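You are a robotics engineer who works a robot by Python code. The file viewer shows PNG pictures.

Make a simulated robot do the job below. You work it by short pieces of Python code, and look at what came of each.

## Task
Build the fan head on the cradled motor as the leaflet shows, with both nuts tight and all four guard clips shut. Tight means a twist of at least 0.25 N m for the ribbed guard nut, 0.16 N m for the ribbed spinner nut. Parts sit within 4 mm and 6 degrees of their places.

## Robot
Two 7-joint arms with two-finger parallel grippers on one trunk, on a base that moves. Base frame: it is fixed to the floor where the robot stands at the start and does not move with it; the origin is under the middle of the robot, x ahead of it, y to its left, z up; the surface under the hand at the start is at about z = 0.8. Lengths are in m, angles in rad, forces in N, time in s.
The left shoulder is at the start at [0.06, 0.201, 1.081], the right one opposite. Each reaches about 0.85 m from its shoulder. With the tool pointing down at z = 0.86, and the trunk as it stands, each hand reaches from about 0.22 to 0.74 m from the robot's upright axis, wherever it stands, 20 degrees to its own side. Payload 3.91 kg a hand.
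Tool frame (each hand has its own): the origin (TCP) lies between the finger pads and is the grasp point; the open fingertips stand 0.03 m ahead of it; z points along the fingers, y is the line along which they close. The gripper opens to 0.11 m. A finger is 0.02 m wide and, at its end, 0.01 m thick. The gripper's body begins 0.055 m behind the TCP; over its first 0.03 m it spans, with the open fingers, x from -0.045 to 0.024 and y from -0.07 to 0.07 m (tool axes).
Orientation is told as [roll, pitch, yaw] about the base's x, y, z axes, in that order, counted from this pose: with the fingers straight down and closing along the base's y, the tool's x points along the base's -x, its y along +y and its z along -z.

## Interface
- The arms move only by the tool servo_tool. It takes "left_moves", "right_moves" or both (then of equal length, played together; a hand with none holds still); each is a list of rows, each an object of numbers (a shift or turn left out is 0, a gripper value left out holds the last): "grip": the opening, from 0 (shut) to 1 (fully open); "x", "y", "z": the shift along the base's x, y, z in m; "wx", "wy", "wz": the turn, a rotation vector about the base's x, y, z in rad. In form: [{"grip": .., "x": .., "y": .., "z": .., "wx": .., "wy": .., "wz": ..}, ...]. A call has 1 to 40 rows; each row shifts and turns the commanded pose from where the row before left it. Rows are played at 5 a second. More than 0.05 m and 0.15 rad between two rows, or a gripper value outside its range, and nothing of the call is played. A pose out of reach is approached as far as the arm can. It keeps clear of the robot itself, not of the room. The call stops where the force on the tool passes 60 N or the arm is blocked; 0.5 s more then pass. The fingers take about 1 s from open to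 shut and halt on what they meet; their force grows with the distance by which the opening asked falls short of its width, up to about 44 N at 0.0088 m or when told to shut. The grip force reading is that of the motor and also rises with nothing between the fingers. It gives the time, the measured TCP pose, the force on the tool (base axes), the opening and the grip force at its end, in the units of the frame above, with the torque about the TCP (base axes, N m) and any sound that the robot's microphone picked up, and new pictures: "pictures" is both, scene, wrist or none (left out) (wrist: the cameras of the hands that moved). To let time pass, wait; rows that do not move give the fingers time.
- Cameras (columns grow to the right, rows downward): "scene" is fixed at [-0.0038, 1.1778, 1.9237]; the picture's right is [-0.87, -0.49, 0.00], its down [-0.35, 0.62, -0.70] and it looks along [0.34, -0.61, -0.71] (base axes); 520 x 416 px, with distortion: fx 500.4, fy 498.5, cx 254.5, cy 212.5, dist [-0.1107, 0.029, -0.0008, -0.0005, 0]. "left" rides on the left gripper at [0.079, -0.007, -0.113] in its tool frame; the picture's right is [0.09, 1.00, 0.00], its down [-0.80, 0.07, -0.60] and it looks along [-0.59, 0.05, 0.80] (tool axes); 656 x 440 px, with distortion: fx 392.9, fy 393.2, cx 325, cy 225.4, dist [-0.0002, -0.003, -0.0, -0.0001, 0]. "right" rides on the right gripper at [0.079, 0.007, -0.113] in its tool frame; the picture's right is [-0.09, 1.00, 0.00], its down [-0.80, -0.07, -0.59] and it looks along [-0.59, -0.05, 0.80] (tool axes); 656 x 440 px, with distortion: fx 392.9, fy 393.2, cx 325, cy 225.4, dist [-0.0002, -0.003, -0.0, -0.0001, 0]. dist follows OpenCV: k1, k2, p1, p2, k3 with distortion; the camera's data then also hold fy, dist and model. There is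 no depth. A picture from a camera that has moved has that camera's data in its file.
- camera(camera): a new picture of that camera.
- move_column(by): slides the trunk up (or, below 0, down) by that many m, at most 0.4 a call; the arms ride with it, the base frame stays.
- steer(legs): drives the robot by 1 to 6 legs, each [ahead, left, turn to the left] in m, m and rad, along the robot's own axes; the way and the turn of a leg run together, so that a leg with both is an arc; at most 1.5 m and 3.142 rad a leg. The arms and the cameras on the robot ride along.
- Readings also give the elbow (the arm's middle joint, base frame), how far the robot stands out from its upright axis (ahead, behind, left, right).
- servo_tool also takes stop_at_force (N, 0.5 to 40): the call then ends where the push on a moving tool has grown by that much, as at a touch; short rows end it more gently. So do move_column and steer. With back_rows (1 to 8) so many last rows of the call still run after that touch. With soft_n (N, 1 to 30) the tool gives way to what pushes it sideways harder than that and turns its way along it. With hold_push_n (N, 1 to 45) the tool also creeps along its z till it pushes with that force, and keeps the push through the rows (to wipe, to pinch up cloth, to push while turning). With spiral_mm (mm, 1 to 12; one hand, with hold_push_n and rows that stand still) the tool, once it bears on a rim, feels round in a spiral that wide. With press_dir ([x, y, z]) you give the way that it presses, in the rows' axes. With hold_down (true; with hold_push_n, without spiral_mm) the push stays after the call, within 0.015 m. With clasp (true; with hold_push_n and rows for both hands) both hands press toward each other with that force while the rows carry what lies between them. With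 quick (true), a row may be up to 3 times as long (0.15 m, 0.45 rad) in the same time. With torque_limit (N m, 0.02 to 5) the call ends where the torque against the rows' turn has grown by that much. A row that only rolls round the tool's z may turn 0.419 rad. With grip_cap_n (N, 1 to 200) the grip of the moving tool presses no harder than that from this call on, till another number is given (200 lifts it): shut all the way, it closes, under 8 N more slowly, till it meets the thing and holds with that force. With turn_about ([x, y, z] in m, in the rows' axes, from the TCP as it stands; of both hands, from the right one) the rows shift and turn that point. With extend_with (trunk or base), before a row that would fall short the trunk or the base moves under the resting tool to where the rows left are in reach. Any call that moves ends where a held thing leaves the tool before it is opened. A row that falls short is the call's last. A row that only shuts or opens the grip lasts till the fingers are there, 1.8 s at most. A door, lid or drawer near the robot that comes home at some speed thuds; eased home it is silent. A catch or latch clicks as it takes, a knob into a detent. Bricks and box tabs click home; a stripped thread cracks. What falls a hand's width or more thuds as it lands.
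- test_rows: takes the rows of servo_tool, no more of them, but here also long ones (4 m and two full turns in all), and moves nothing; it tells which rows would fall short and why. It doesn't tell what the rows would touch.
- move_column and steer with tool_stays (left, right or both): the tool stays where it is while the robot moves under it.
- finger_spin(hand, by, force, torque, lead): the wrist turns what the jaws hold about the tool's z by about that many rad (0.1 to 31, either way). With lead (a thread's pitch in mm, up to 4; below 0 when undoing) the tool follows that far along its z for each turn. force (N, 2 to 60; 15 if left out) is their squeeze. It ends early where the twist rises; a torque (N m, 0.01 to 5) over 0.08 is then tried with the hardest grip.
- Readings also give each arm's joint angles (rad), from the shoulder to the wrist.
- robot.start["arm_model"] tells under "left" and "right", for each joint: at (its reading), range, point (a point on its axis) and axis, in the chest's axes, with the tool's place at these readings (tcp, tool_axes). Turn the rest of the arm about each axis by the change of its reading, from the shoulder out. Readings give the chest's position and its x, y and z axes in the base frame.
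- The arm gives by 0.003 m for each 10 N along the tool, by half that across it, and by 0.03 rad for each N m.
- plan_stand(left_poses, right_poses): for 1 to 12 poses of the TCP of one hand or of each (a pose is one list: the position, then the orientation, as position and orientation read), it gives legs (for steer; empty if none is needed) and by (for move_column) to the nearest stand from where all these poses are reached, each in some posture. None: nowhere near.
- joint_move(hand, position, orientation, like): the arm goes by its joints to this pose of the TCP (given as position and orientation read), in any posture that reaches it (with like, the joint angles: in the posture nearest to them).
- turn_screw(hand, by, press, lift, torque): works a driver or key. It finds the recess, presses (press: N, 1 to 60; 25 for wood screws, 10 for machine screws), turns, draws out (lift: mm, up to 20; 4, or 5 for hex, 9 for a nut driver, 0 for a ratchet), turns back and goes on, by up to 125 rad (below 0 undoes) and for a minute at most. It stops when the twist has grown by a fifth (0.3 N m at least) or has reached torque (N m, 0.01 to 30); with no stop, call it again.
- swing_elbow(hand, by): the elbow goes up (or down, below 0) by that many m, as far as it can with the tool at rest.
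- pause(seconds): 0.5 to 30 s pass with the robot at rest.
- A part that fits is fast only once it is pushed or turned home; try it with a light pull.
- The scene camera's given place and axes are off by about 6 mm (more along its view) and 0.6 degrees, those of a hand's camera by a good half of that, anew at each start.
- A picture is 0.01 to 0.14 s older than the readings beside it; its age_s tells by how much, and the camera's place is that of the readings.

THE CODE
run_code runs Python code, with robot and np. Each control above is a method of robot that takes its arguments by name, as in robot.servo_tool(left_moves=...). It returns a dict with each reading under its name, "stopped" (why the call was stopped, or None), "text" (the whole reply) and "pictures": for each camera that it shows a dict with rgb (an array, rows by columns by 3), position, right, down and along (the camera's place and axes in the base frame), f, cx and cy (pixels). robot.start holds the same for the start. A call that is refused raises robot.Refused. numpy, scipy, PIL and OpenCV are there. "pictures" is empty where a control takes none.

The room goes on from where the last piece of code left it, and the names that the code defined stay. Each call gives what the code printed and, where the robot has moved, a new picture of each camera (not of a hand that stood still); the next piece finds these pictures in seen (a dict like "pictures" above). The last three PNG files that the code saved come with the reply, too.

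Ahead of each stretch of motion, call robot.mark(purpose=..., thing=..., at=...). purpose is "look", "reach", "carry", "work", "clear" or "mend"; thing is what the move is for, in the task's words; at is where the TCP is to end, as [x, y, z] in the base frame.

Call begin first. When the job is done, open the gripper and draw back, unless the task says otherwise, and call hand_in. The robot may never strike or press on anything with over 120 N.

Request:
begin()

```text
The code runs in /workdir/runs/start0.
t: 0.0
left_position: [0.3834, 0.2759, 1.1611]
left_orientation: [-0.001, 0.001, 0.0]
left_contact_force: [-0.2, -0.5, -0.3]
left_ft_torque: [0.02, -0.04, 0.02]
left_gripper_width: 0.1099
left_grasp_force: 0.1
left_joint angles: [-0.035, 0.04, 0.058, 1.67, -0.353, 1.47, 0.134]
left_elbow: [0.0735, 0.3199, 1.3976]
right_position: [0.3694, -0.0758, 1.216]
right_orientation: [0.001, 0.002, 0.001]
right_contact_force: [0.0, -0.1, 0.6]
right_ft_torque: [0.03, -0.02, 0.0]
right_gripper_width: 0.1099
right_grasp_force: 0.1
right_joint angles: [-0.604, 0.236, 0.058, 1.499, -0.288, 1.625, 0.677]
right_elbow: [0.1244, -0.2718, 1.4048]
trunk travel left (down, up): [-0.525, 0.065]
robot x, y, heading: [0.0006, -0.001, -0.0]
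stands out: [0.428, 0.287, 0.382, 0.347]
chest position: [0.0007, -0.0007, 1.0807]
chest axes: [[1.0, 0.0, -0.0012], [0.0, 1.0, -0.0004], [0.0012, 0.0004, 1.0]]
at 0 s; pictures: scene, right, left
```

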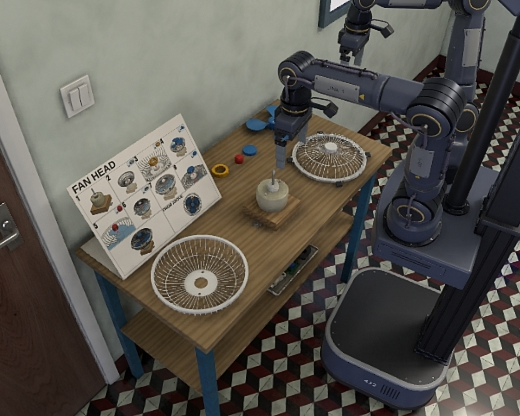

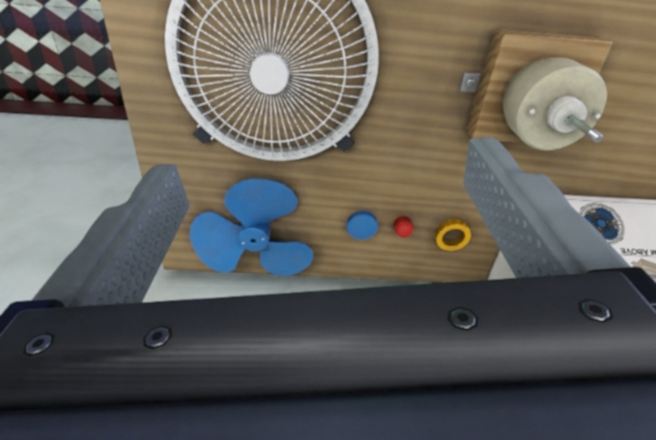

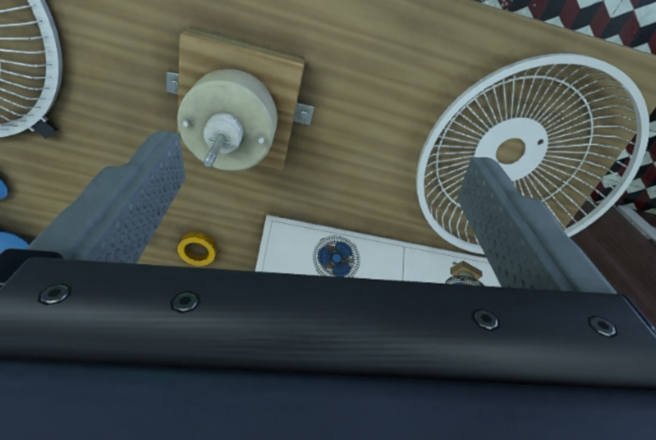

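```python
from PIL import Image
import cv2, json
print(robot.start.keys())
P=robot.start['pictures']
for k,v in P.items():
    print(k,{a:(b if a!='rgb' else b.shape) for a,b in v.items()})
def crop(p,box,s,name):
    im=Image.fromarray(p['rgb'] if isinstance(p,dict) else p).crop(box)
    im=im.resize((int(im.width*s),int(im.height*s)),Image.BICUBIC); im.save(name)
crop(P['scene'],(55,100,235,290),6,'a.png')
crop(P['scene'],(130,90,400,330),4,'b.png')
print(robot.start['arm_model'])
```

```text
dict_keys(['stopped', 'text', 't', 'left_position', 'left_orientation', 'left_contact_force', 'left_ft_torque', 'left_gripper_width', 'left_grasp_force', 'left_joint angles', 'left_elbow', 'right_position', 'right_orientation', 'right_contact_force', 'right_ft_torque', 'right_gripper_width', 'right_grasp_force', 'right_joint angles', 'right_elbow', 'trunk travel left (down, up)', 'robot x, y, heading', 'stands out', 'chest position', 'chest axes', 'pictures', 'arm_model'])
scene {'position': array([-0.0038,  1.1778,  1.9237]), 'right': array([-0.8742, -0.4855,  0.    ]), 'down': array([-0.3466,  0.6241, -0.7002]), 'along': array([ 0.34  , -0.6122, -0.7139]), 'f': 500.4, 'cx': 254.5, 'cy': 212.5, 'fy': 498.5, 'dist': array([-0.1107,  0.029 , -0.0008, -0.0005,  0.    ]), 'model': 'radial', 'age_s': 0.062, 'rgb': (416, 520, 3)}
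right {'position': array([ 0.2914, -0.0683,  1.3301]), 'right': array([0.0881, 0.9961, 0.    ]), 'down': array([ 0.8023, -0.0709,  0.5926]), 'along': array([ 0.5903, -0.0523, -0.8055]), 'f': 392.9, 'cx': 325.0, 'cy': 225.4, 'fy': 393.2, 'dist': array([-0.0002, -0.003 , -0.    , -0.0001,  0.    ]), 'model': 'radial', 'age_s': 0.036, 'rgb': (440, 656, 3)}
left {'position': array([0.3036, 0.2692, 1.2753]), 'right': array([-8.840e-02,  9.961e-01, -1.000e-04]), 'down': array([0.8023, 0.0712, 0.5926]), 'along': array([ 0.5903,  0.0523, -0.8055]), 'f': 392.9, 'cx': 325.0, 'cy': 225.4, 'fy': 393.2, 'dist': array([-0.0002, -0.003 , -0.    , -0.0001,  0.    ]), 'model': 'radial', 'age_s': 0.045, 'rgb': (440, 656, 3)}
{'left': {'at': [-0.03421, 0.04084, 0.05742, 1.66993, -0.35273, 1.47044, 0.13439], 'range': [[-2.25147, 2.25147], [-1.46608, 2.05949], [-2.56563, 2.56563], [0.03491, 2.6529], [-2.86234, 2.86234], [-2.00713, 2.00713], [-3.00197, 3.00197]], 'point': [[0.0588, 0.1458, -0.1508], [0.0586, 0.201, 0.0004], [0.0627, 0.2355, 0.0956], [0.072, 0.3162, 0.3179], [0.1705, 0.3029, 0.308], [0.3797, 0.2746, 0.287], [0.3798, 0.2747, 0.217]], 'axis': [[-0.0012, 0.3425, 0.9395], [0.0347, 0.939, -0.3423], [-0.0396, -0.3409, -0.9393], [0.0919, 0.9348, -0.3432], [-0.9862, 0.1332, 0.0987], [0.1339, 0.991, 0.0006], [-0.0016, -0.0004, 1.0]], 'slides': [False, False, False, False, False, False, False], 'tcp': [0.3801, 0.2747, 0.082], 'tool_axes': [[-1.0, 0.0, -0.0016], [0.0, 1.0, 0.0004], [0.0016, 0.0004, -1.0]]}, 'right': {'at': [-0.60423, 0.23579, 0.05725, 1.49976, -0.2878, 1.62473, 0.67719], 'range': [[-2.25147, 2.25147], [-1.46608, 2.05949], [-2.56563, 2.56563], [0.03491, 2.6529], [-2.86234, 2.86234], [-2.00713, 2.00713], [-3.00197, 3.00197]], 'point': [[0.0588, -0.1466, -0.1509], [0.0586,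 -0.2018, 0.0002], [0.078, -0.223, 0.0975], [0.1232, -0.2725, 0.3244], [0.2009, -0.21, 0.3299], [0.366, -0.0773, 0.3417], [0.3661, -0.0772, 0.2717]], 'axis': [[0.0012, 0.3433, -0.9392], [-0.5685, 0.7729, 0.2818], [0.1911, -0.2091, 0.9591], [-0.6133, 0.7374, 0.283], [0.778, 0.6258, 0.0554], [-0.6267, 0.7792, -0.0004], [0.0014, 0.0006, -1.0]], 'slides': [False, False, False, False, False, False, False], 'tcp': [0.3663, -0.0772, 0.1367], 'tool_axes': [[-1.0, -0.0002, -0.0014], [-0.0002, 1.0, 0.0006], [0.0014, 0.0006, -1.0]]}}
at 0 s; pictures: a.png, b.png
```

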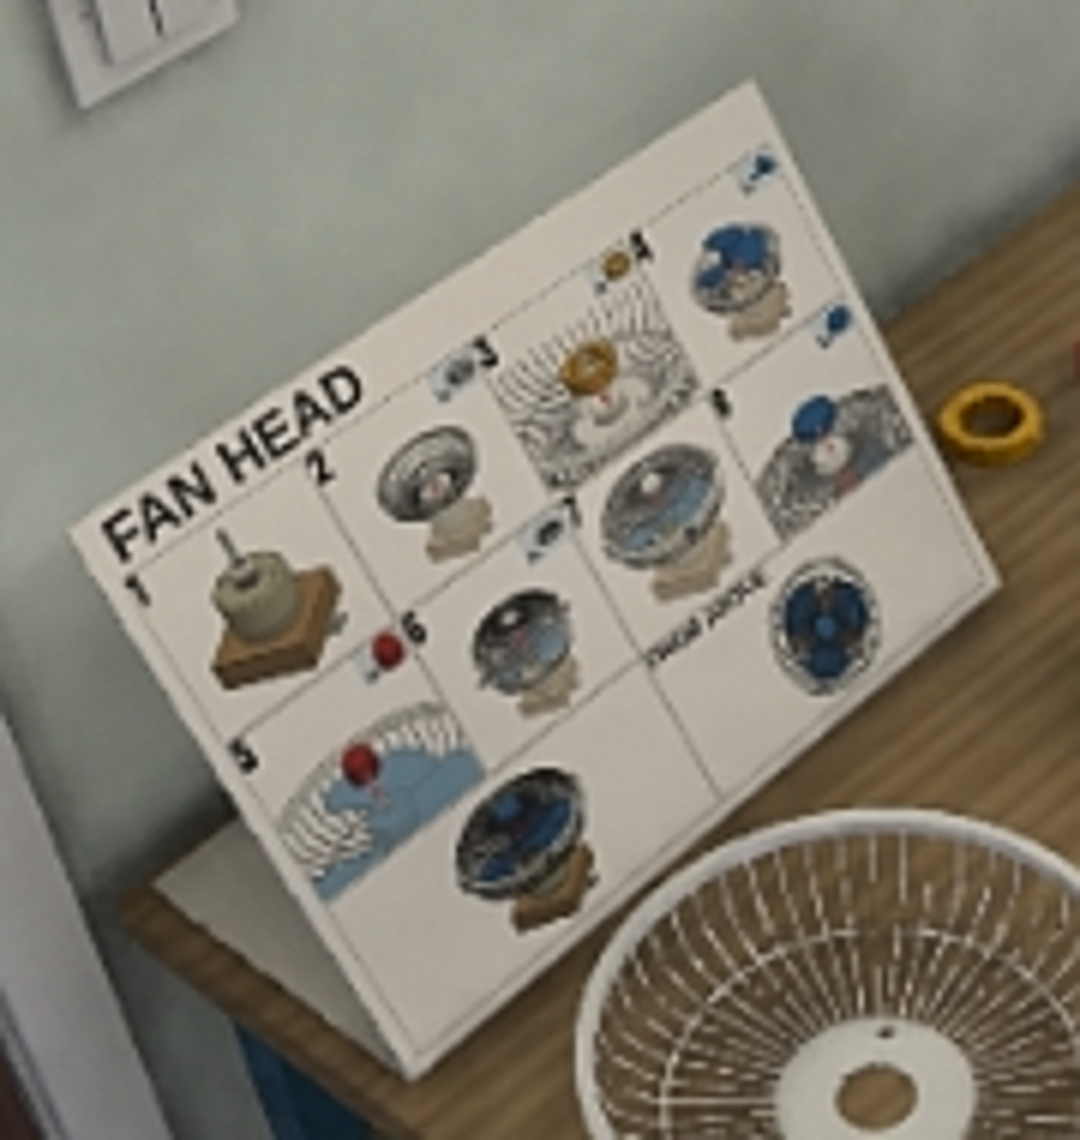

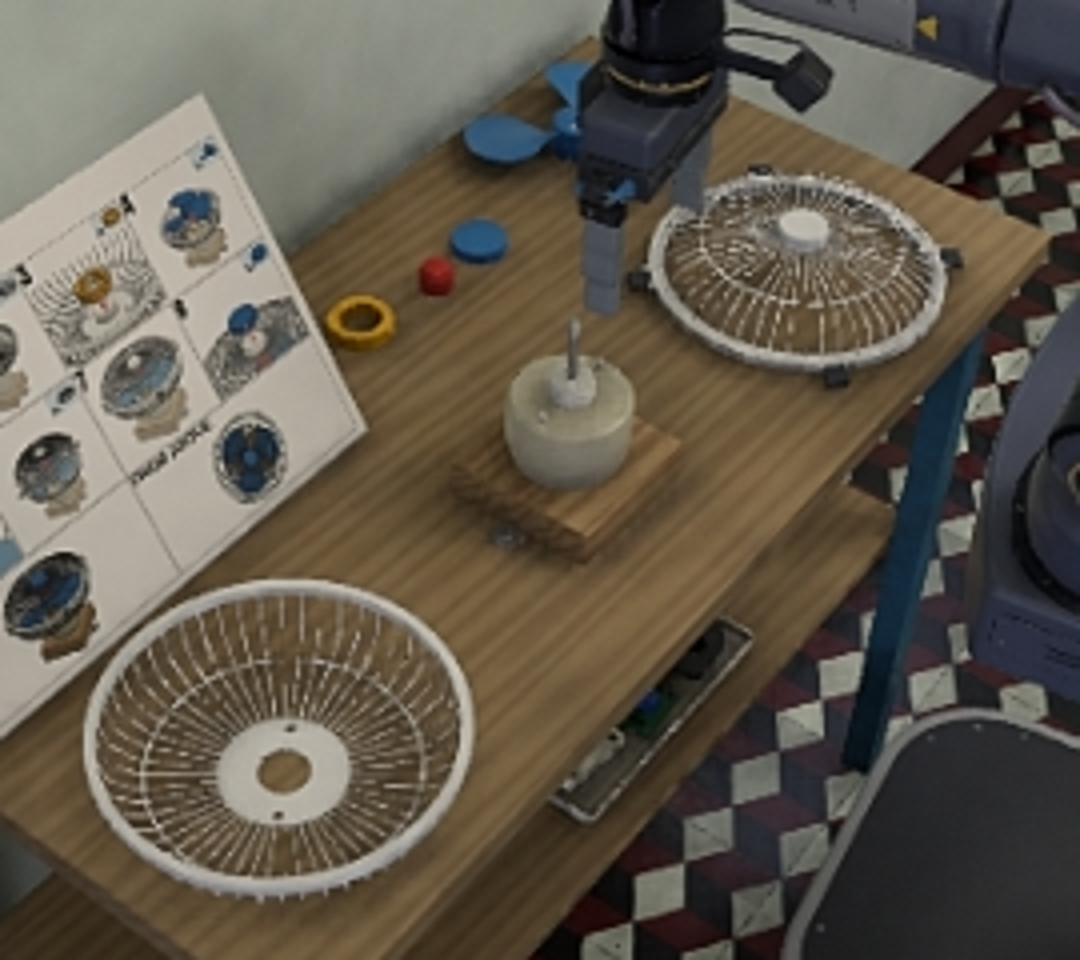

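```python
from scipy.spatial.transform import Rotation as Rot
from scipy.optimize import least_squares
np.set_printoptions(precision=4,suppress=True,linewidth=150)
def KD(p):
    return np.array([[p['f'],0,p['cx']],[0,p.get('fy',p['f']),p['cy']],[0,0,1.]]),np.array(p['dist'],float)
def RM(p): return np.array([p['right'],p['down'],p['along']])
def proj(p,X):
    X=np.atleast_2d(np.array(X,float)); K,D=KD(p)
    Xc=(X-p['position'])@RM(p).T
    uv,_=cv2.projectPoints(Xc,np.zeros(3),np.zeros(3),K,D); return uv.reshape(-1,2)
def ray(p,uv):
    K,D=KD(p); n=cv2.undistortPoints(np.array(uv,float).reshape(-1,1,2),K,D).reshape(-1,2)
    d=np.c_[n,np.ones(len(n))]@RM(p); return d/np.linalg.norm(d,axis=1)[:,None]
def onz(p,uv,z):
    d=ray(p,uv); return p['position']+d*((z-p['position'][2])/d[:,2])[:,None]
def tri(*obs):
    A=np.zeros((3,3));b=np.zeros(3)
    for p,uv in obs:
        d=ray(p,uv)[0];M=np.eye(3)-np.outer(d,d);A+=M;b+=M@p['position']
    X=np.linalg.solve(A,b)
    return X,[np.round(proj(p,X)[0]-np.array(uv),1) for p,uv in obs]
def avg(cam,n=6):
    ps=[robot.camera(camera=cam)['pictures'][cam] for i in range(n)]
    p=dict(ps[-1]); p['rgb']=np.mean([q['rgb'].astype(float) for q in ps],0).round().astype(np.uint8); return p
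S0=avg('scene');L0=avg('left');R0=avg('right')
from PIL import ImageDraw
def zoom(p,box,s,name,pts=None,grid=10,gamma=1.0):
    rgb=p['rgb'] if isinstance(p,dict) else p
    x0,y0,x1,y1=box
    M=np.array([[s,0,(-x0+0.5)*s-0.5],[0,s,(-y0+0.5)*s-0.5]],float)
    a=cv2.warpAffine(rgb,M,(int((x1-x0)*s),int((y1-y0)*s)),flags=cv2.INTER_CUBIC)
    if gamma!=1: a=(255*(a/255.)**gamma).astype(np.uint8)
    im=Image.fromarray(a);d=ImageDraw.Draw(im)
    if grid:
        for x in range((x0+grid-1)//grid*grid,x1,grid):
            X=(x-x0+0.5)*s; d.line([(X,0),(X,6)],fill=(255,255,0)); d.text((X+2,6),str(x),fill=(255,255,0))
        for y in range((y0+grid-1)//grid*grid,y1,grid):
            Y=(y-y0+0.5)*s; d.line([(0,Y),(6,Y)],fill=(255,255,0)); d.text((8,Y-5),str(y),fill=(255,255,0))
    if pts is not None:
        for u,v in np.array(pts).reshape(-1,2):
            X=(u-x0+0.5)*s-0.5;Y=(v-y0+0.5)*s-0.5; d.ellipse([X-1.5,Y-1.5,X+1.5,Y+1.5],fill=(255,0,255))
    im.save(name); return im
zoom(L0,(150,10,330,190),6,'a.png')
zoom(R0,(450,10,630,190),6,'b.png')
zoom(R0,(150,0,490,290),3.5,'c.png',grid=20)
```

```text
at 0 s; pictures: a.png, b.png, c.png
```

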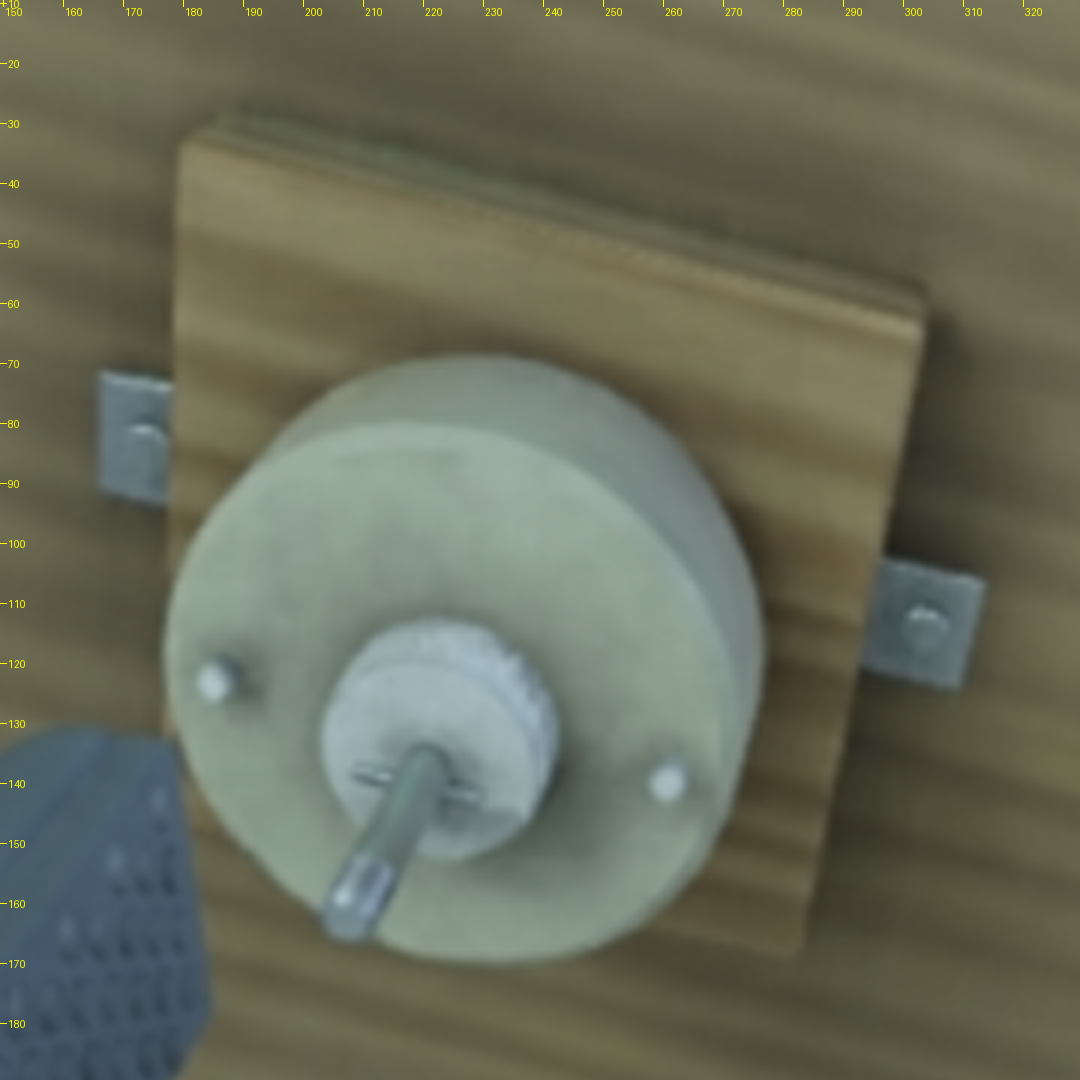

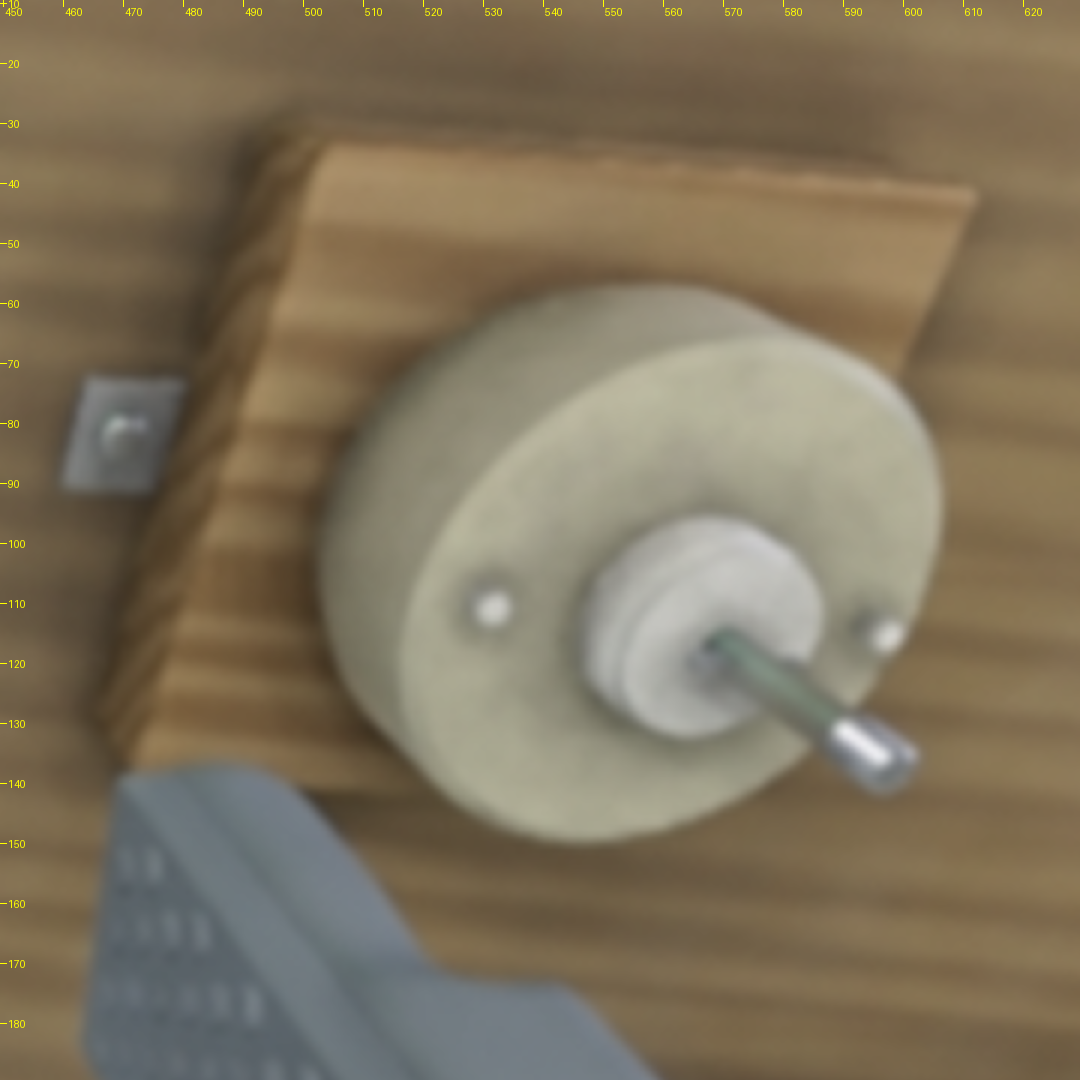

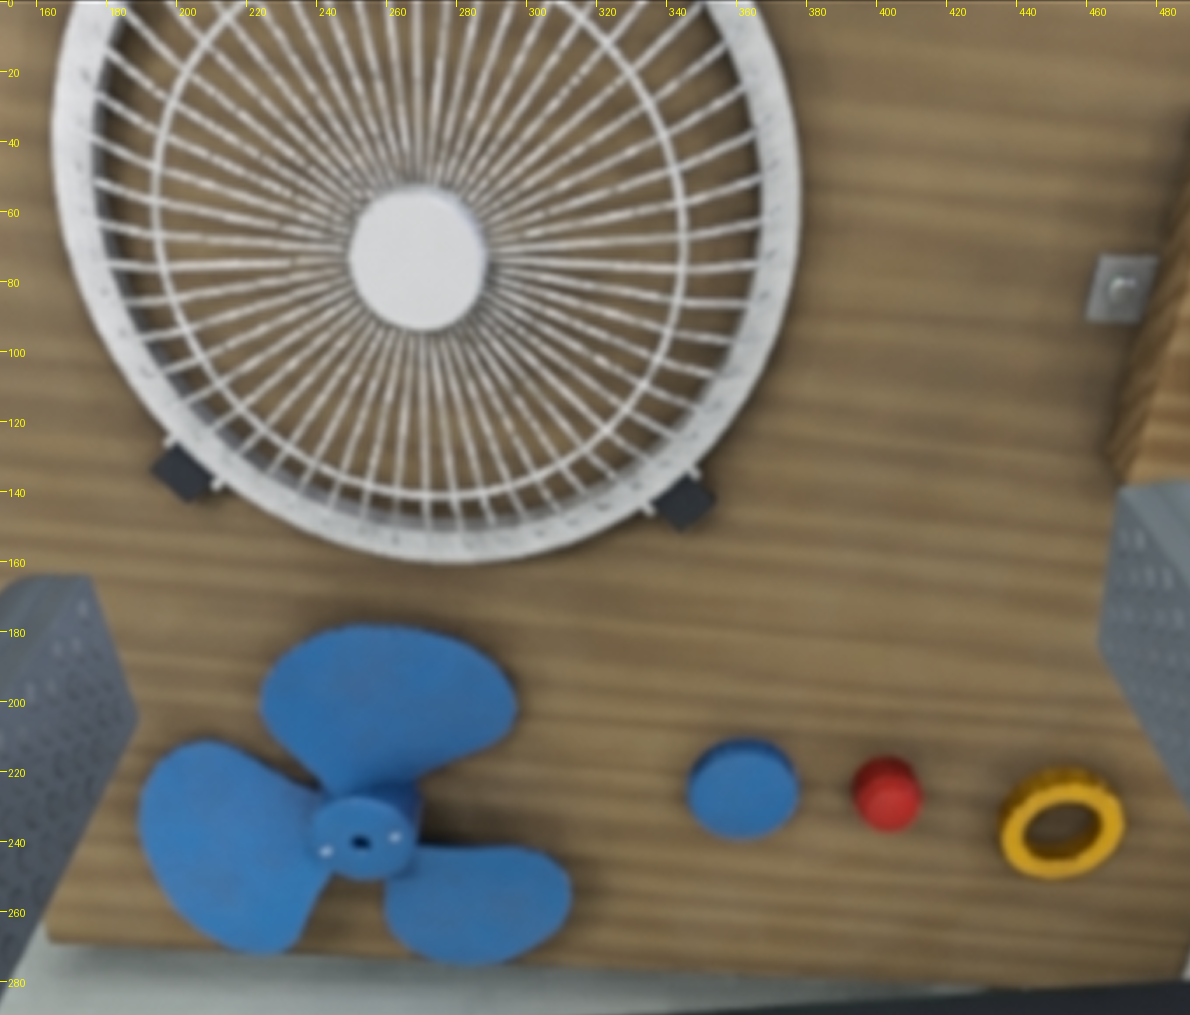

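```python
def z2(px,py,x0,y0,s): return ((px+0.5)/s+x0-0.5,(py+0.5)/s+y0-0.5)
l=lambda x,y:z2(x,y,150,10,6); r=lambda x,y:z2(x,y,450,10,6); rc=lambda x,y:z2(x,y,150,0,3.5)
for n,a,b in [('pinR',l(214,684),r(492,609)),('pinL',l(667,783),r(887,636)),('shafttop',l(350,917),r(890,768)),('collar top',l(430,762),r(722,642)),
  ('crad c1',l(183,143),r(328,147)),('crad c2',l(922,328),r(976,195)),('tab c',l(101,372),r(86,379)),('tab c2',l(100,490),r(62,488))]:
    print(n,*tri((L0,a),(R0,b)))
zoom(L0,(400,30,656,270),4.5,'a.png',grid=20)
zoom(S0,(140,225,260,325),9,'b.png')
zoom(S0,(200,95,380,235),6.5,'c.png')
```

```text
pinR [0.465  0.1453 0.9052] [array([0. , 1.6]), array([-0. , -1.4])]
pinL [0.4761 0.2192 0.9055] [array([-0. ,  1.9]), array([ 0. , -1.7])]
shafttop [0.4705 0.1825 0.9708] [array([0. , 1.9]), array([-0.1, -1.7])]
collar top [0.4703 0.1825 0.9165] [array([0. , 1.5]), array([-0. , -1.3])]
crad c1 [0.3979 0.1288 0.8364] [array([0.1, 1.8]), array([ 0.1, -1.6])]
crad c2 [0.4172 0.2558 0.8361] [array([-0.1,  2. ]), array([ 0.3, -1.8])]
tab c [0.4469 0.0977 0.8048] [array([0.1, 1.5]), array([-0. , -1.4])]
tab c2 [0.4694 0.0947 0.8063] [array([0.1, 1.5]), array([-0. , -1.4])]
at 0 s; pictures: a.png, b.png, c.png
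```

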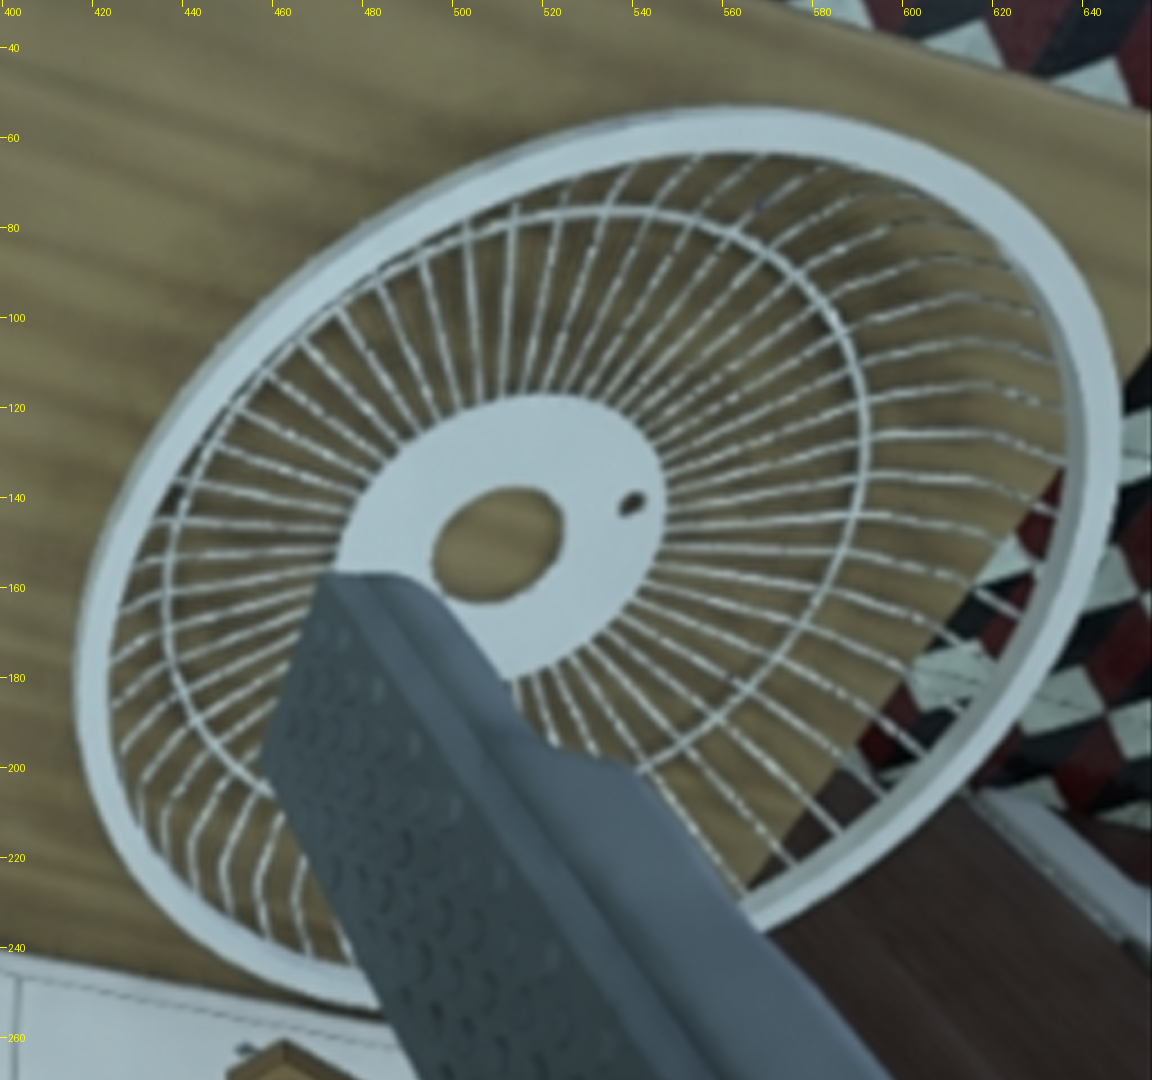

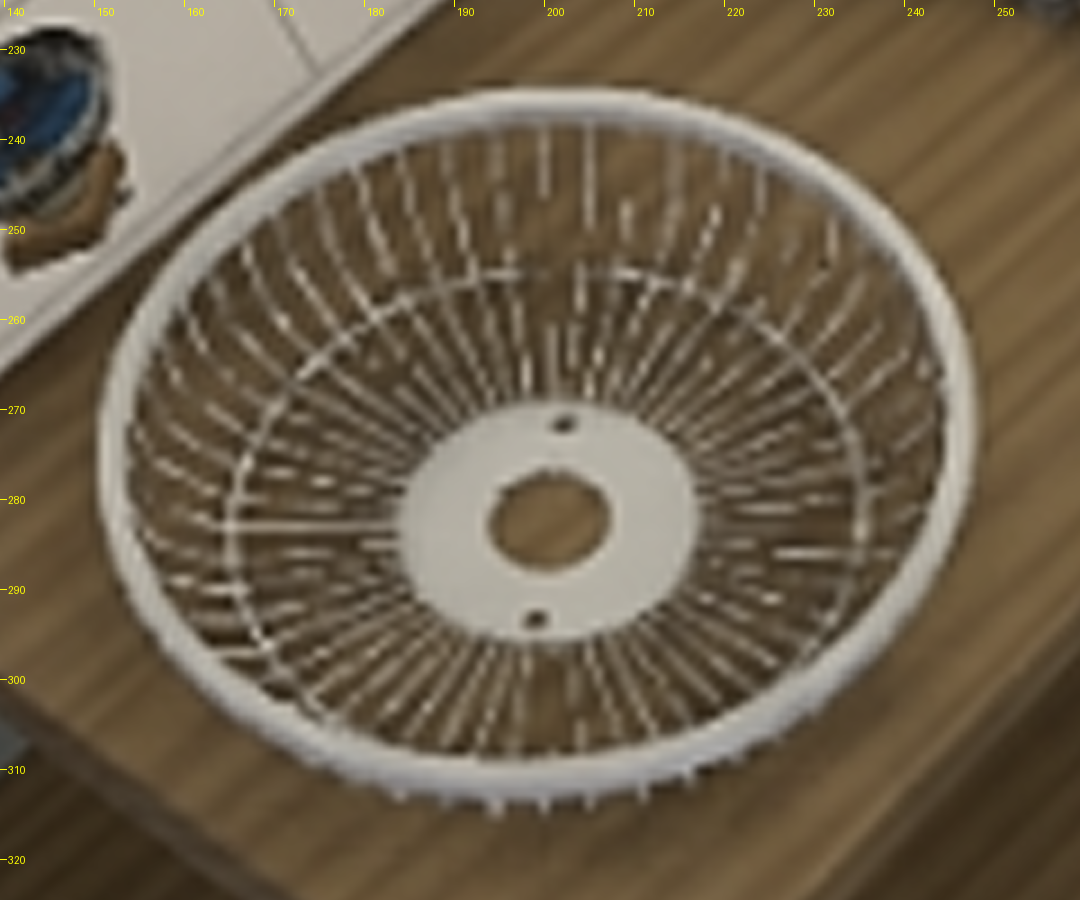

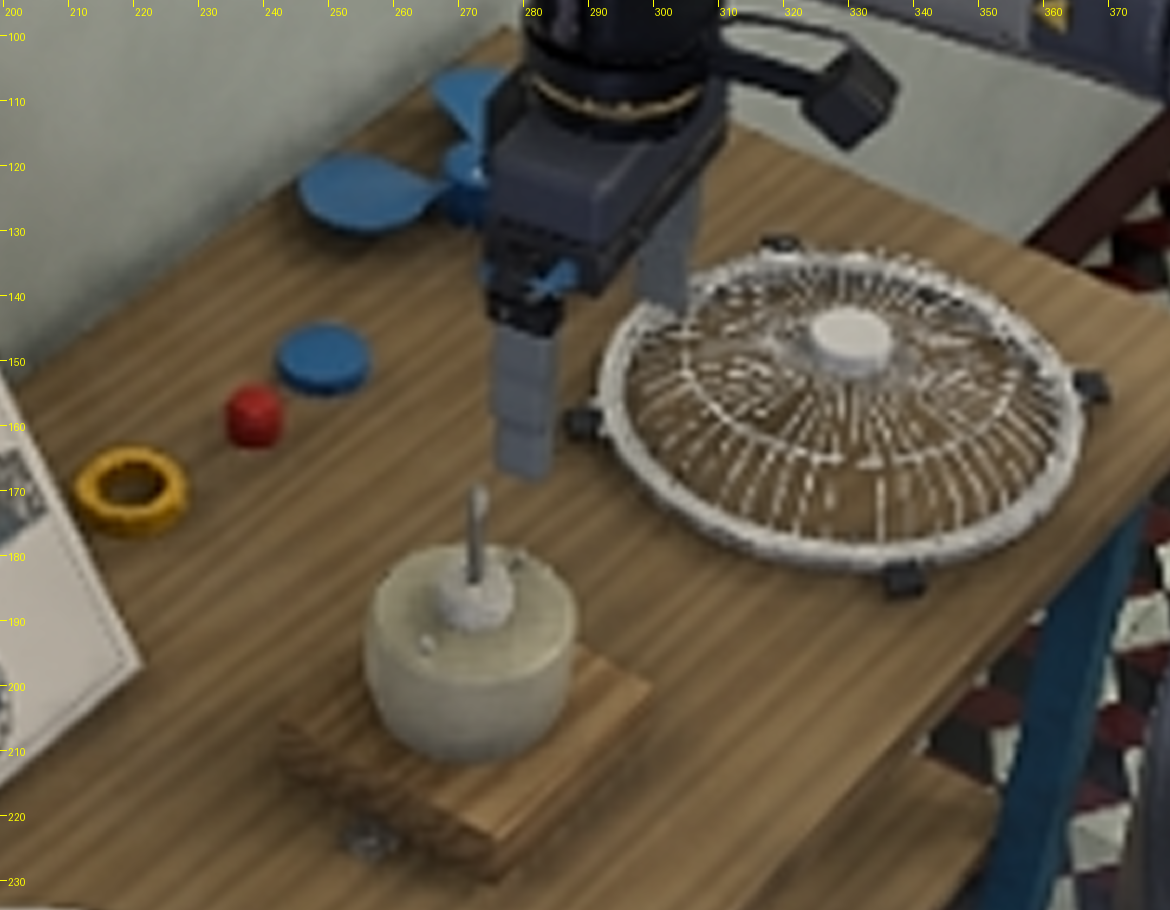

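```python
la=lambda x,y:z2(x,y,400,30,4.5); sb=lambda x,y:z2(x,y,140,225,9); sc=lambda x,y:z2(x,y,200,95,6.5)
print('rg centre',*tri((L0,la(498,545)),(S0,sb(550,521))))
print('rg hole',*tri((L0,la(632,504)),(S0,sb(536,620))))
print('shaft',*tri((L0,l(350,917)),(R0,r(890,768)),(S0,sc(478,490))))
print('pinL',*tri((L0,l(667,783)),(R0,r(887,636)),(S0,sc(427,643))))
print('ynut',*tri((R0,rc(1063,830)),(S0,sc(131,484)),(L0,(196.5,251))))
print('red',*tri((R0,rc(889,802)),(S0,sc(254,400))))
print('cap',*tri((R0,rc(743,795)),(S0,sc(324,353))))
print('fg hub',*tri((R0,rc(418,260)),(S0,sc(851,333))))
print('clip',*tri((R0,rc(685,502)),(S0,sc(583,422))))
print('clip',*tri((R0,rc(182,473)),(S0,sc(780,243))))
for z in (0.80,0.805,0.81):
    h=onz(S0,[sb(536,620),sb(564,424),sb(550,521)],z);print(h,np.linalg.norm(h[0]-h[1]),np.degrees(np.arctan2(*(h[0]-h[1])[[1,0]])))
def circ(c,r,n=72,a0=0,a1=2*np.pi):
    a=np.linspace(a0,a1,n,endpoint=False); return np.c_[c[0]+r*np.cos(a),c[1]+r*np.sin(a),np.full(n,c[2])]
# rim top, inner edge / outer edge
Lout=[la(*q) for q in [(740,108),(900,133),(1030,215),(1100,330),(1120,430),(1105,560),(1040,690),(950,790),(860,865)]]
Lin=[la(*q) for q in [(740,152),(600,172),(450,225),(300,325),(180,470),(118,620),(112,730),(160,850),(260,932)]]
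Sout=[sb(*q) for q in [(560,88),(400,108),(250,185),(130,320),(98,450),(750,125),(900,235),(975,410)]]
Sin=[sb(*q) for q in [(520,757),(370,732),(230,650),(145,540),(700,732),(850,630),(935,500)]]
def f(x):
    res=[]
    for p,uv,rr in ((L0,Lout,x[3]),(L0,Lin,x[4]),(S0,Sout,x[3]),(S0,Sin,x[4])):
        res+=list(np.linalg.norm(onz(p,uv,x[2])[:,:2]-x[:2],axis=1)-rr)
    return res
s=least_squares(f,[.5,.55,.86,.14,.13]);print(s.x,np.round(s.fun*1000,1))
```

```text
rg centre [0.5158 0.5311 0.807 ] [array([-1. ,  7.2]), array([2.8, 1.9])]
rg hole [0.4993 0.5642 0.8077] [array([-1.1,  7.1]), array([2.7, 1.8])]
shaft [0.4766 0.1836 0.9697] [array([2.2, 7.7]), array([-1.5,  3.7]), array([3. , 1.7])]
pinL [0.4819 0.2206 0.904 ] [array([1.5, 6.6]), array([-1.1,  2.8]), array([2.8, 1.6])]
ynut [0.7167 0.1078 0.8138] [array([-1.2,  2.2]), array([2.2, 2.2]), array([0.8, 4.5])]
red [0.6927 0.025  0.8218] [array([-0.1,  5.3]), array([1.6, 1.9])]
cap [ 0.6891 -0.0421  0.8104] [array([-0.1,  4.2]), array([1.3, 1.5])]
fg hub [ 0.4222 -0.1435  0.8593] [array([1.9, 7.4]), array([2.2, 1. ])]
clip [ 0.5385 -0.0601  0.8099] [array([0.5, 5.3]), array([1.7, 1.2])]
clip [ 0.5101 -0.2618  0.8088] [array([1.5, 6.4]), array([2.1, 1.2])]
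[[0.5127 0.5585 0.8   ]
 [0.5463 0.4913 0.8   ]
 [0.5294 0.5252 0.8   ]] 0.0750882147089859 116.61515816315512
[[0.5104 0.5612 0.805 ]
 [0.5439 0.4944 0.805 ]
 [0.527  0.5281 0.805 ]] 0.07475410322589891 116.61515816315502
[[0.5081 0.564  0.81  ]
 [0.5414 0.4974 0.81  ]
 [0.5247 0.531  0.81  ]] 0.07441999174281162 116.61515816315504
[0.5177 0.5287 0.8528 0.1386 0.1193] [  2.3   2.9   2.7   2.1   2.2   2.7   0.8  -3.4  -6.2  12.3  10.2   8.9   6.6   2.6  -0.5  -2.5  -5.5  -8.4   3.4   7.8   7.    4.8   0.3  -3.
 -11.2 -15.1  -6.5  -4.5  -0.7   6.7  -5.4  -7.8  -5.6]
at 0 s; pictures: none, as the robot has not moved
```

```python
sa=lambda x,y:z2(x,y,55,100,6)
print('leaf bottom',onz(S0,[sa(412,1080),sa(1000,585)],0.805))
print(onz(L0,[(267,215)],0.805))
print('table front',onz(S0,[(207,351),(391,151),(75,250),(277,99)],0.803))
print('base front',onz(S0,[(324,335),(345,285),(365,270),(330,360),(400,392)],0.25))
for n,uv in (('tl',sa(68,530)),('tr',sa(752,80))):
    for z in (1.0,1.05,1.1): print(n,onz(S0,[uv],z))
zoom(S0,(180,170,520,416),3.3,'a.png',grid=20,gamma=0.7)
def pose(h):
    return np.array(last[h+'_position']),np.array(last[h+'_orientation'])
last=robot.start
for h,t in (('left',[0.712,0.108,0.835]),('right',[0.712,0.108,0.835]),('right',[0.685,0.025,0.835]),('left',[0.685,0.025,0.835]),('right',[0.68,-0.042,0.835]),('right',[0.68,-0.19,0.85]),('left',[0.445,0.636,0.87])):
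    d=np.array(t)-pose(h)[0]
    print(h,t,robot.test_rows(**{h+'_moves':[dict(x=d[0],y=d[1],z=d[2])]})['text'])
```

```text
leaf bottom [[0.7212 0.6264 0.805 ]
 [0.6569 0.2094 0.805 ]]
[[0.637  0.2139 0.805 ]]
table front [[ 0.3981  0.6971  0.803 ]
 [ 0.2506 -0.2952  0.803 ]
 [ 0.9186  0.6115  0.803 ]
 [ 0.765  -0.3952  0.803 ]]
base front [[ 0.244   0.1871  0.25  ]
 [ 0.2629 -0.0711  0.25  ]
 [ 0.2176 -0.1852  0.25  ]
 [ 0.1818  0.2732  0.25  ]
 [-0.0875  0.2716  0.25  ]]
tl [[0.9375 0.5552 1.    ]]
tl [[0.8866 0.5889 1.05  ]]
tl [[0.8356 0.6226 1.1   ]]
tr [[0.8677 0.1064 1.    ]]
tr [[0.8205 0.1644 1.05  ]]
tr [[0.7734 0.2224 1.1   ]]
left [0.712, 0.108, 0.835] left hand would fall short: row 1 (row 1: joint 4 at its end (1 is at the shoulder); short by 0.01 m and 0.0 rad; no clear posture reaches the last pose from here; it does with the base 0.1 m ahead and 0.0 to the left; it does with the tool turned by [0.0, -0.524, 0.0] rad about the base axes; with extend_with the robot looks for a place from which the rows are in reach)
right [0.712, 0.108, 0.835] right hand would fall short: row 1 (row 1: joint 4 at its end (1 is at the shoulder); short by 0.098 m and 0.0 rad; no clear posture reaches the last pose from here; it does with the base 0.2 m ahead and 0.0 to the left; with extend_with the robot looks for a place from which the rows are in reach)
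right [0.685, 0.025, 0.835] right hand would fall short: row 1 (row 1: joint 4 at its end (1 is at the shoulder); short by 0.019 m and 0.0 rad; no clear posture reaches the last pose from here; it does with the base 0.1 m ahead and 0.0 to the left; it does with the tool turned by [0.367, -0.367, 0.0] rad about the base axes; with extend_with the robot looks for a place from which the rows are in reach)
left [0.685, 0.025, 0.835] every row is in reach
right [0.68, -0.042, 0.835] every row is in reach
right [0.68, -0.19, 0.85] every row is in reach
left [0.445, 0.636, 0.87] every row is in reach
at 0 s; pictures: scene, a.png
```

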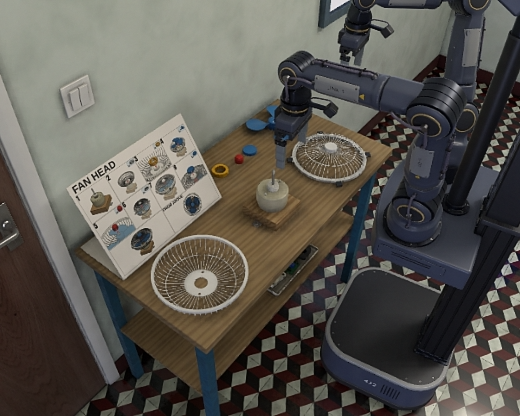

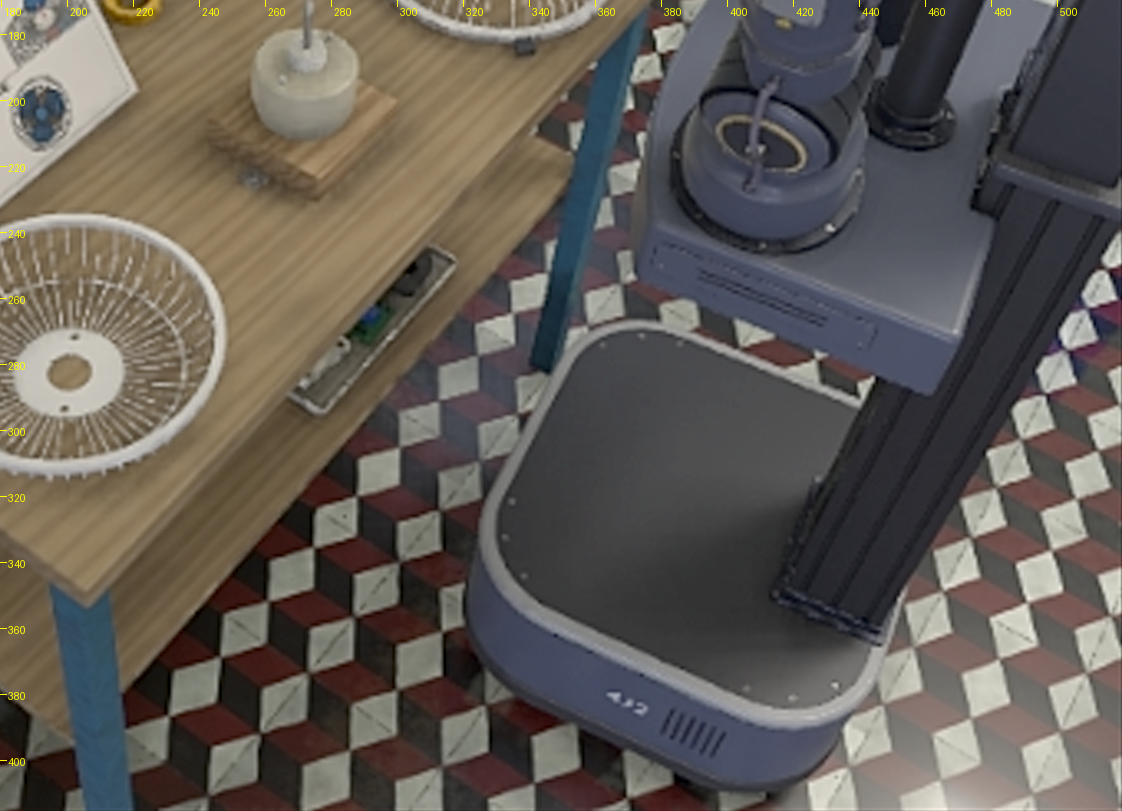

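```python
sd=lambda x,y:z2(x,y,180,170,3.3)
print('leg foot',onz(S0,[sd(531,365),sd(550,372)],0.0))
for z in (0.3,0.35,0.4,0.45,0.5): print('shelf',z,onz(S0,[sd(575,157),sd(125,690),(122,330)],z).ravel())
top=[sd(*q) for q in [(482,530),(500,470),(540,395),(570,345),(600,324),(645,320),(720,345),(850,395),(490,580),(530,620),(640,672),(740,715),(790,726),(850,708),(875,660)]]
for z in (0.2,0.25,0.3,0.33):
    print(z);print(onz(S0,top,z)[:,:2].T)
ch=[sd(*q) for q in [(636,235),(660,130),(690,50),(965,335),(640,270),(935,392)]]
for z in (0.85,0.9,0.95): print('chest',z,onz(S0,ch,z)[:,:2].T)
```

```text
leg foot [[ 0.3321 -0.2736  0.    ]
 [ 0.3031 -0.2751  0.    ]]
shelf 0.3 [ 0.3617 -0.4065  0.3     0.4885  0.5546  0.3     0.9022  0.565   0.3   ]
shelf 0.35 [ 0.3505 -0.3577  0.35    0.4733  0.5738  0.35    0.8743  0.5839  0.35  ]
shelf 0.4 [ 0.3392 -0.309   0.4     0.4582  0.593   0.4     0.8464  0.6028  0.4   ]
shelf 0.45 [ 0.328  -0.2602  0.45    0.443   0.6122  0.45    0.8185  0.6216  0.45  ]
shelf 0.5 [ 0.3167 -0.2114  0.5     0.4279  0.6313  0.5     0.7906  0.6405  0.5   ]
0.2
[[ 0.2541  0.2689  0.2687  0.2645  0.2422  0.1915  0.0893 -0.0866  0.2186  0.1571  0.0218 -0.0957 -0.1496 -0.2038 -0.2134]
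 [ 0.1345  0.0456 -0.0838 -0.1777 -0.2298 -0.2652 -0.273  -0.2756  0.1921  0.218   0.2196  0.2165  0.2031  0.1508  0.0794]]
0.25
[[ 0.2466  0.261   0.2608  0.2567  0.2351  0.1859  0.0866 -0.0842  0.2121  0.1524  0.0211 -0.093  -0.1454 -0.198  -0.2073]
 [ 0.1648  0.0784 -0.0472 -0.1384 -0.189  -0.2234 -0.2309 -0.2335  0.2207  0.2459  0.2474  0.2444  0.2314  0.1806  0.1112]]
0.3
[[ 0.2392  0.2531  0.2529  0.249   0.2279  0.1802  0.0839 -0.0818  0.2057  0.1477  0.0203 -0.0903 -0.1411 -0.1922 -0.2013]
 [ 0.195   0.1113 -0.0106 -0.0991 -0.1482 -0.1815 -0.1889 -0.1913  0.2493  0.2737  0.2752  0.2723  0.2597  0.2104  0.1431]]
0.33
[[ 0.2347  0.2483  0.2482  0.2443  0.2237  0.1768  0.0823 -0.0803  0.2018  0.1449  0.0199 -0.0887 -0.1386 -0.1887 -0.1976]
 [ 0.2132  0.131   0.0114 -0.0755 -0.1237 -0.1564 -0.1636 -0.166   0.2665  0.2904  0.2919  0.289   0.2766  0.2282  0.1622]]
chest 0.85 [[ 0.1568  0.1812  0.1917 -0.1261  0.1401 -0.1168]
 [ 0.193   0.059  -0.0611  0.1651  0.2293  0.2363]]
chest 0.9 [[ 0.1493  0.1726  0.1826 -0.1204  0.1334 -0.1116]
 [ 0.2389  0.1111 -0.0034  0.2122  0.2734  0.2801]]
chest 0.95 [[ 0.1418  0.164   0.1735 -0.1147  0.1267 -0.1063]
 [ 0.2848  0.1632  0.0543  0.2594  0.3176  0.324 ]]
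at 0 s; pictures: none, as the robot has not moved
```

```python
from scipy.interpolate import PchipInterpolator
from scipy.spatial.transform import Slerp
RB=np.diag([-1.,1,-1])
def Rof(o): return Rot.from_euler('xyz',o).as_matrix()@RB
def oof(R): return Rot.from_matrix(R@RB.T).as_euler('xyz')
def upd(r):
    global last
    last=dict(last); last.update({k:v for k,v in r.items() if k!='pictures'}); return r
def show(r,hands=('left','right')):
    print('t',r.get('t'),'stopped',r.get('stopped'))
    for h in hands:
        if h+'_position' in r: print(h,r[h+'_position'],r[h+'_orientation'],'F',r[h+'_contact_force'],'T',r[h+'_ft_torque'],'w',r[h+'_gripper_width'],'g',r[h+'_grasp_force'])
    ex=[ln for ln in r['text'].split('\n') if not ln.startswith(('t:','left_','right_','trunk','robot x','stands','chest'))]
    if ex: print(' | '.join(ex))
def mkrows(h,wps,n=None,v=0.04,w=0.12,start=None):
    """wps: list of (pos, orientation or None, grip width or None); smooth path with ease in/out"""
    p0,o0=start if start is not None else pose(h)
    Ps=[np.array(p0,float)];Rs=[Rof(o0)];G=[None]
    for p,o,g in wps:
        Ps.append(np.array(p,float) if p is not None else Ps[-1]);Rs.append(Rof(o) if o is not None else Rs[-1]);G.append(g)
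    rv=[Rot.from_matrix(R@Rs[0].T).as_rotvec() for R in Rs]
    seg=[max(np.linalg.norm(Ps[i+1]-Ps[i])/v,Rot.from_matrix(Rs[i+1]@Rs[i].T).magnitude()/w,0.3) for i in range(len(Ps)-1)]
    T=np.r_[0,np.cumsum(seg)]
    fp=PchipInterpolator(T,np.array(Ps));fr=PchipInterpolator(T,np.array(rv))
    nn=n or int(np.ceil(T[-1]))+1
    while True:
        wt=np.ones(nn)
        if nn>=4: wt[0]=wt[-1]=0.5
        ts=np.r_[0,np.cumsum(wt)]/wt.sum()*T[-1]
        pp=fp(ts);rr=Rot.from_rotvec(fr(ts))
        dp=np.diff(pp,axis=0);dr=(rr[1:]*rr[:-1].inv()).as_rotvec()
        if np.linalg.norm(dp,axis=1).max()<0.0495 and np.linalg.norm(dr,axis=1).max()<0.148: break
        nn+=1
    rows=[]
    for i in range(nn):
        row=dict(zip(('x','y','z','wx','wy','wz'),map(float,np.r_[dp[i],dr[i]])))
        k=min(int(np.searchsorted(T,ts[i]+1e-9)),len(G)-1)
        if G[k] is not None: row['grip']=float(np.clip(G[k]/0.11,0,1))
        rows.append(row)
    return rows
def both(lw,rw,**k):
    n=max(len(mkrows('left',lw,**k)),len(mkrows('right',rw,**k)))
    return mkrows('left',lw,n=n,**k),mkrows('right',rw,n=n,**k)
def go(left=None,right=None,v=0.04,w=0.12,hold=0,test=False,**kw):
    a={}
    if left and right: a['left_moves'],a['right_moves']=both(left,right,v=v,w=w)
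    elif left: a['left_moves']=mkrows('left',left,v=v,w=w)
    else: a['right_moves']=mkrows('right',right,v=v,w=w)
    for k in a: a[k]=a[k]+[dict(x=0.0)]*hold
    if test:
        t=robot.test_rows(**a)['text'];print(len(list(a.values())[0]),t);return t
    r=upd(robot.servo_tool(**a,**kw));show(r,[k.split('_')[0] for k in a]);return r
VIEWS={}
def snap(name,cam,n=5):
    p=avg(cam,n);p['cam']=cam
    if cam!='scene': p['tcp']=pose(cam)
    VIEWS[name]=p;return p
for nme,p,c in (('S0',S0,'scene'),('L0',L0,'left'),('R0',R0,'right')):
    p['cam']=c;VIEWS[nme]=p
    if c!='scene':p['tcp']=pose(c)
robot.mark(purpose='reach',thing='rear guard',at=[0.443,0.406,1.161])
r=upd(robot.steer(legs=[[0.06,0.13,0.0]]));print(r['text'])
L1=snap('L1','left');R1=snap('R1','right');S1=snap('S1','scene')
```

```text
t: 1.7
left_position: [0.4433, 0.4091, 1.1612]
left_orientation: [-0.003, 0.001, 0.0]
left_contact_force: [-0.2, -0.9, 0.3]
left_ft_torque: [0.0, -0.02, -0.03]
left_gripper_width: 0.1099
left_grasp_force: 0.1
left_joint angles: [-0.033, 0.044, 0.058, 1.667, -0.353, 1.473, 0.134]
left_elbow: [0.1339, 0.4486, 1.4016]
right_position: [0.4297, 0.0569, 1.216]
right_orientation: [-0.001, 0.004, 0.001]
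right_contact_force: [-0.6, -0.8, -0.2]
right_ft_torque: [0.01, 0.0, -0.01]
right_gripper_width: 0.1099
right_grasp_force: 0.2
right_joint angles: [-0.604, 0.237, 0.058, 1.497, -0.288, 1.627, 0.675]
right_elbow: [0.1833, -0.1388, 1.4069]
trunk travel left (down, up): [-0.525, 0.065]
robot x, y, heading: [0.0603, 0.1354, 0.002]
stands out: [0.429, 0.287, 0.383, 0.346]
chest position: [0.0609, 0.134, 1.0802]
chest axes: [[1.0, 0.0002, -0.0015], [-0.0002, 1.0, -0.0009], [0.0015, 0.0009, 1.0]]
at 2 s; pictures: scene, right, left
```

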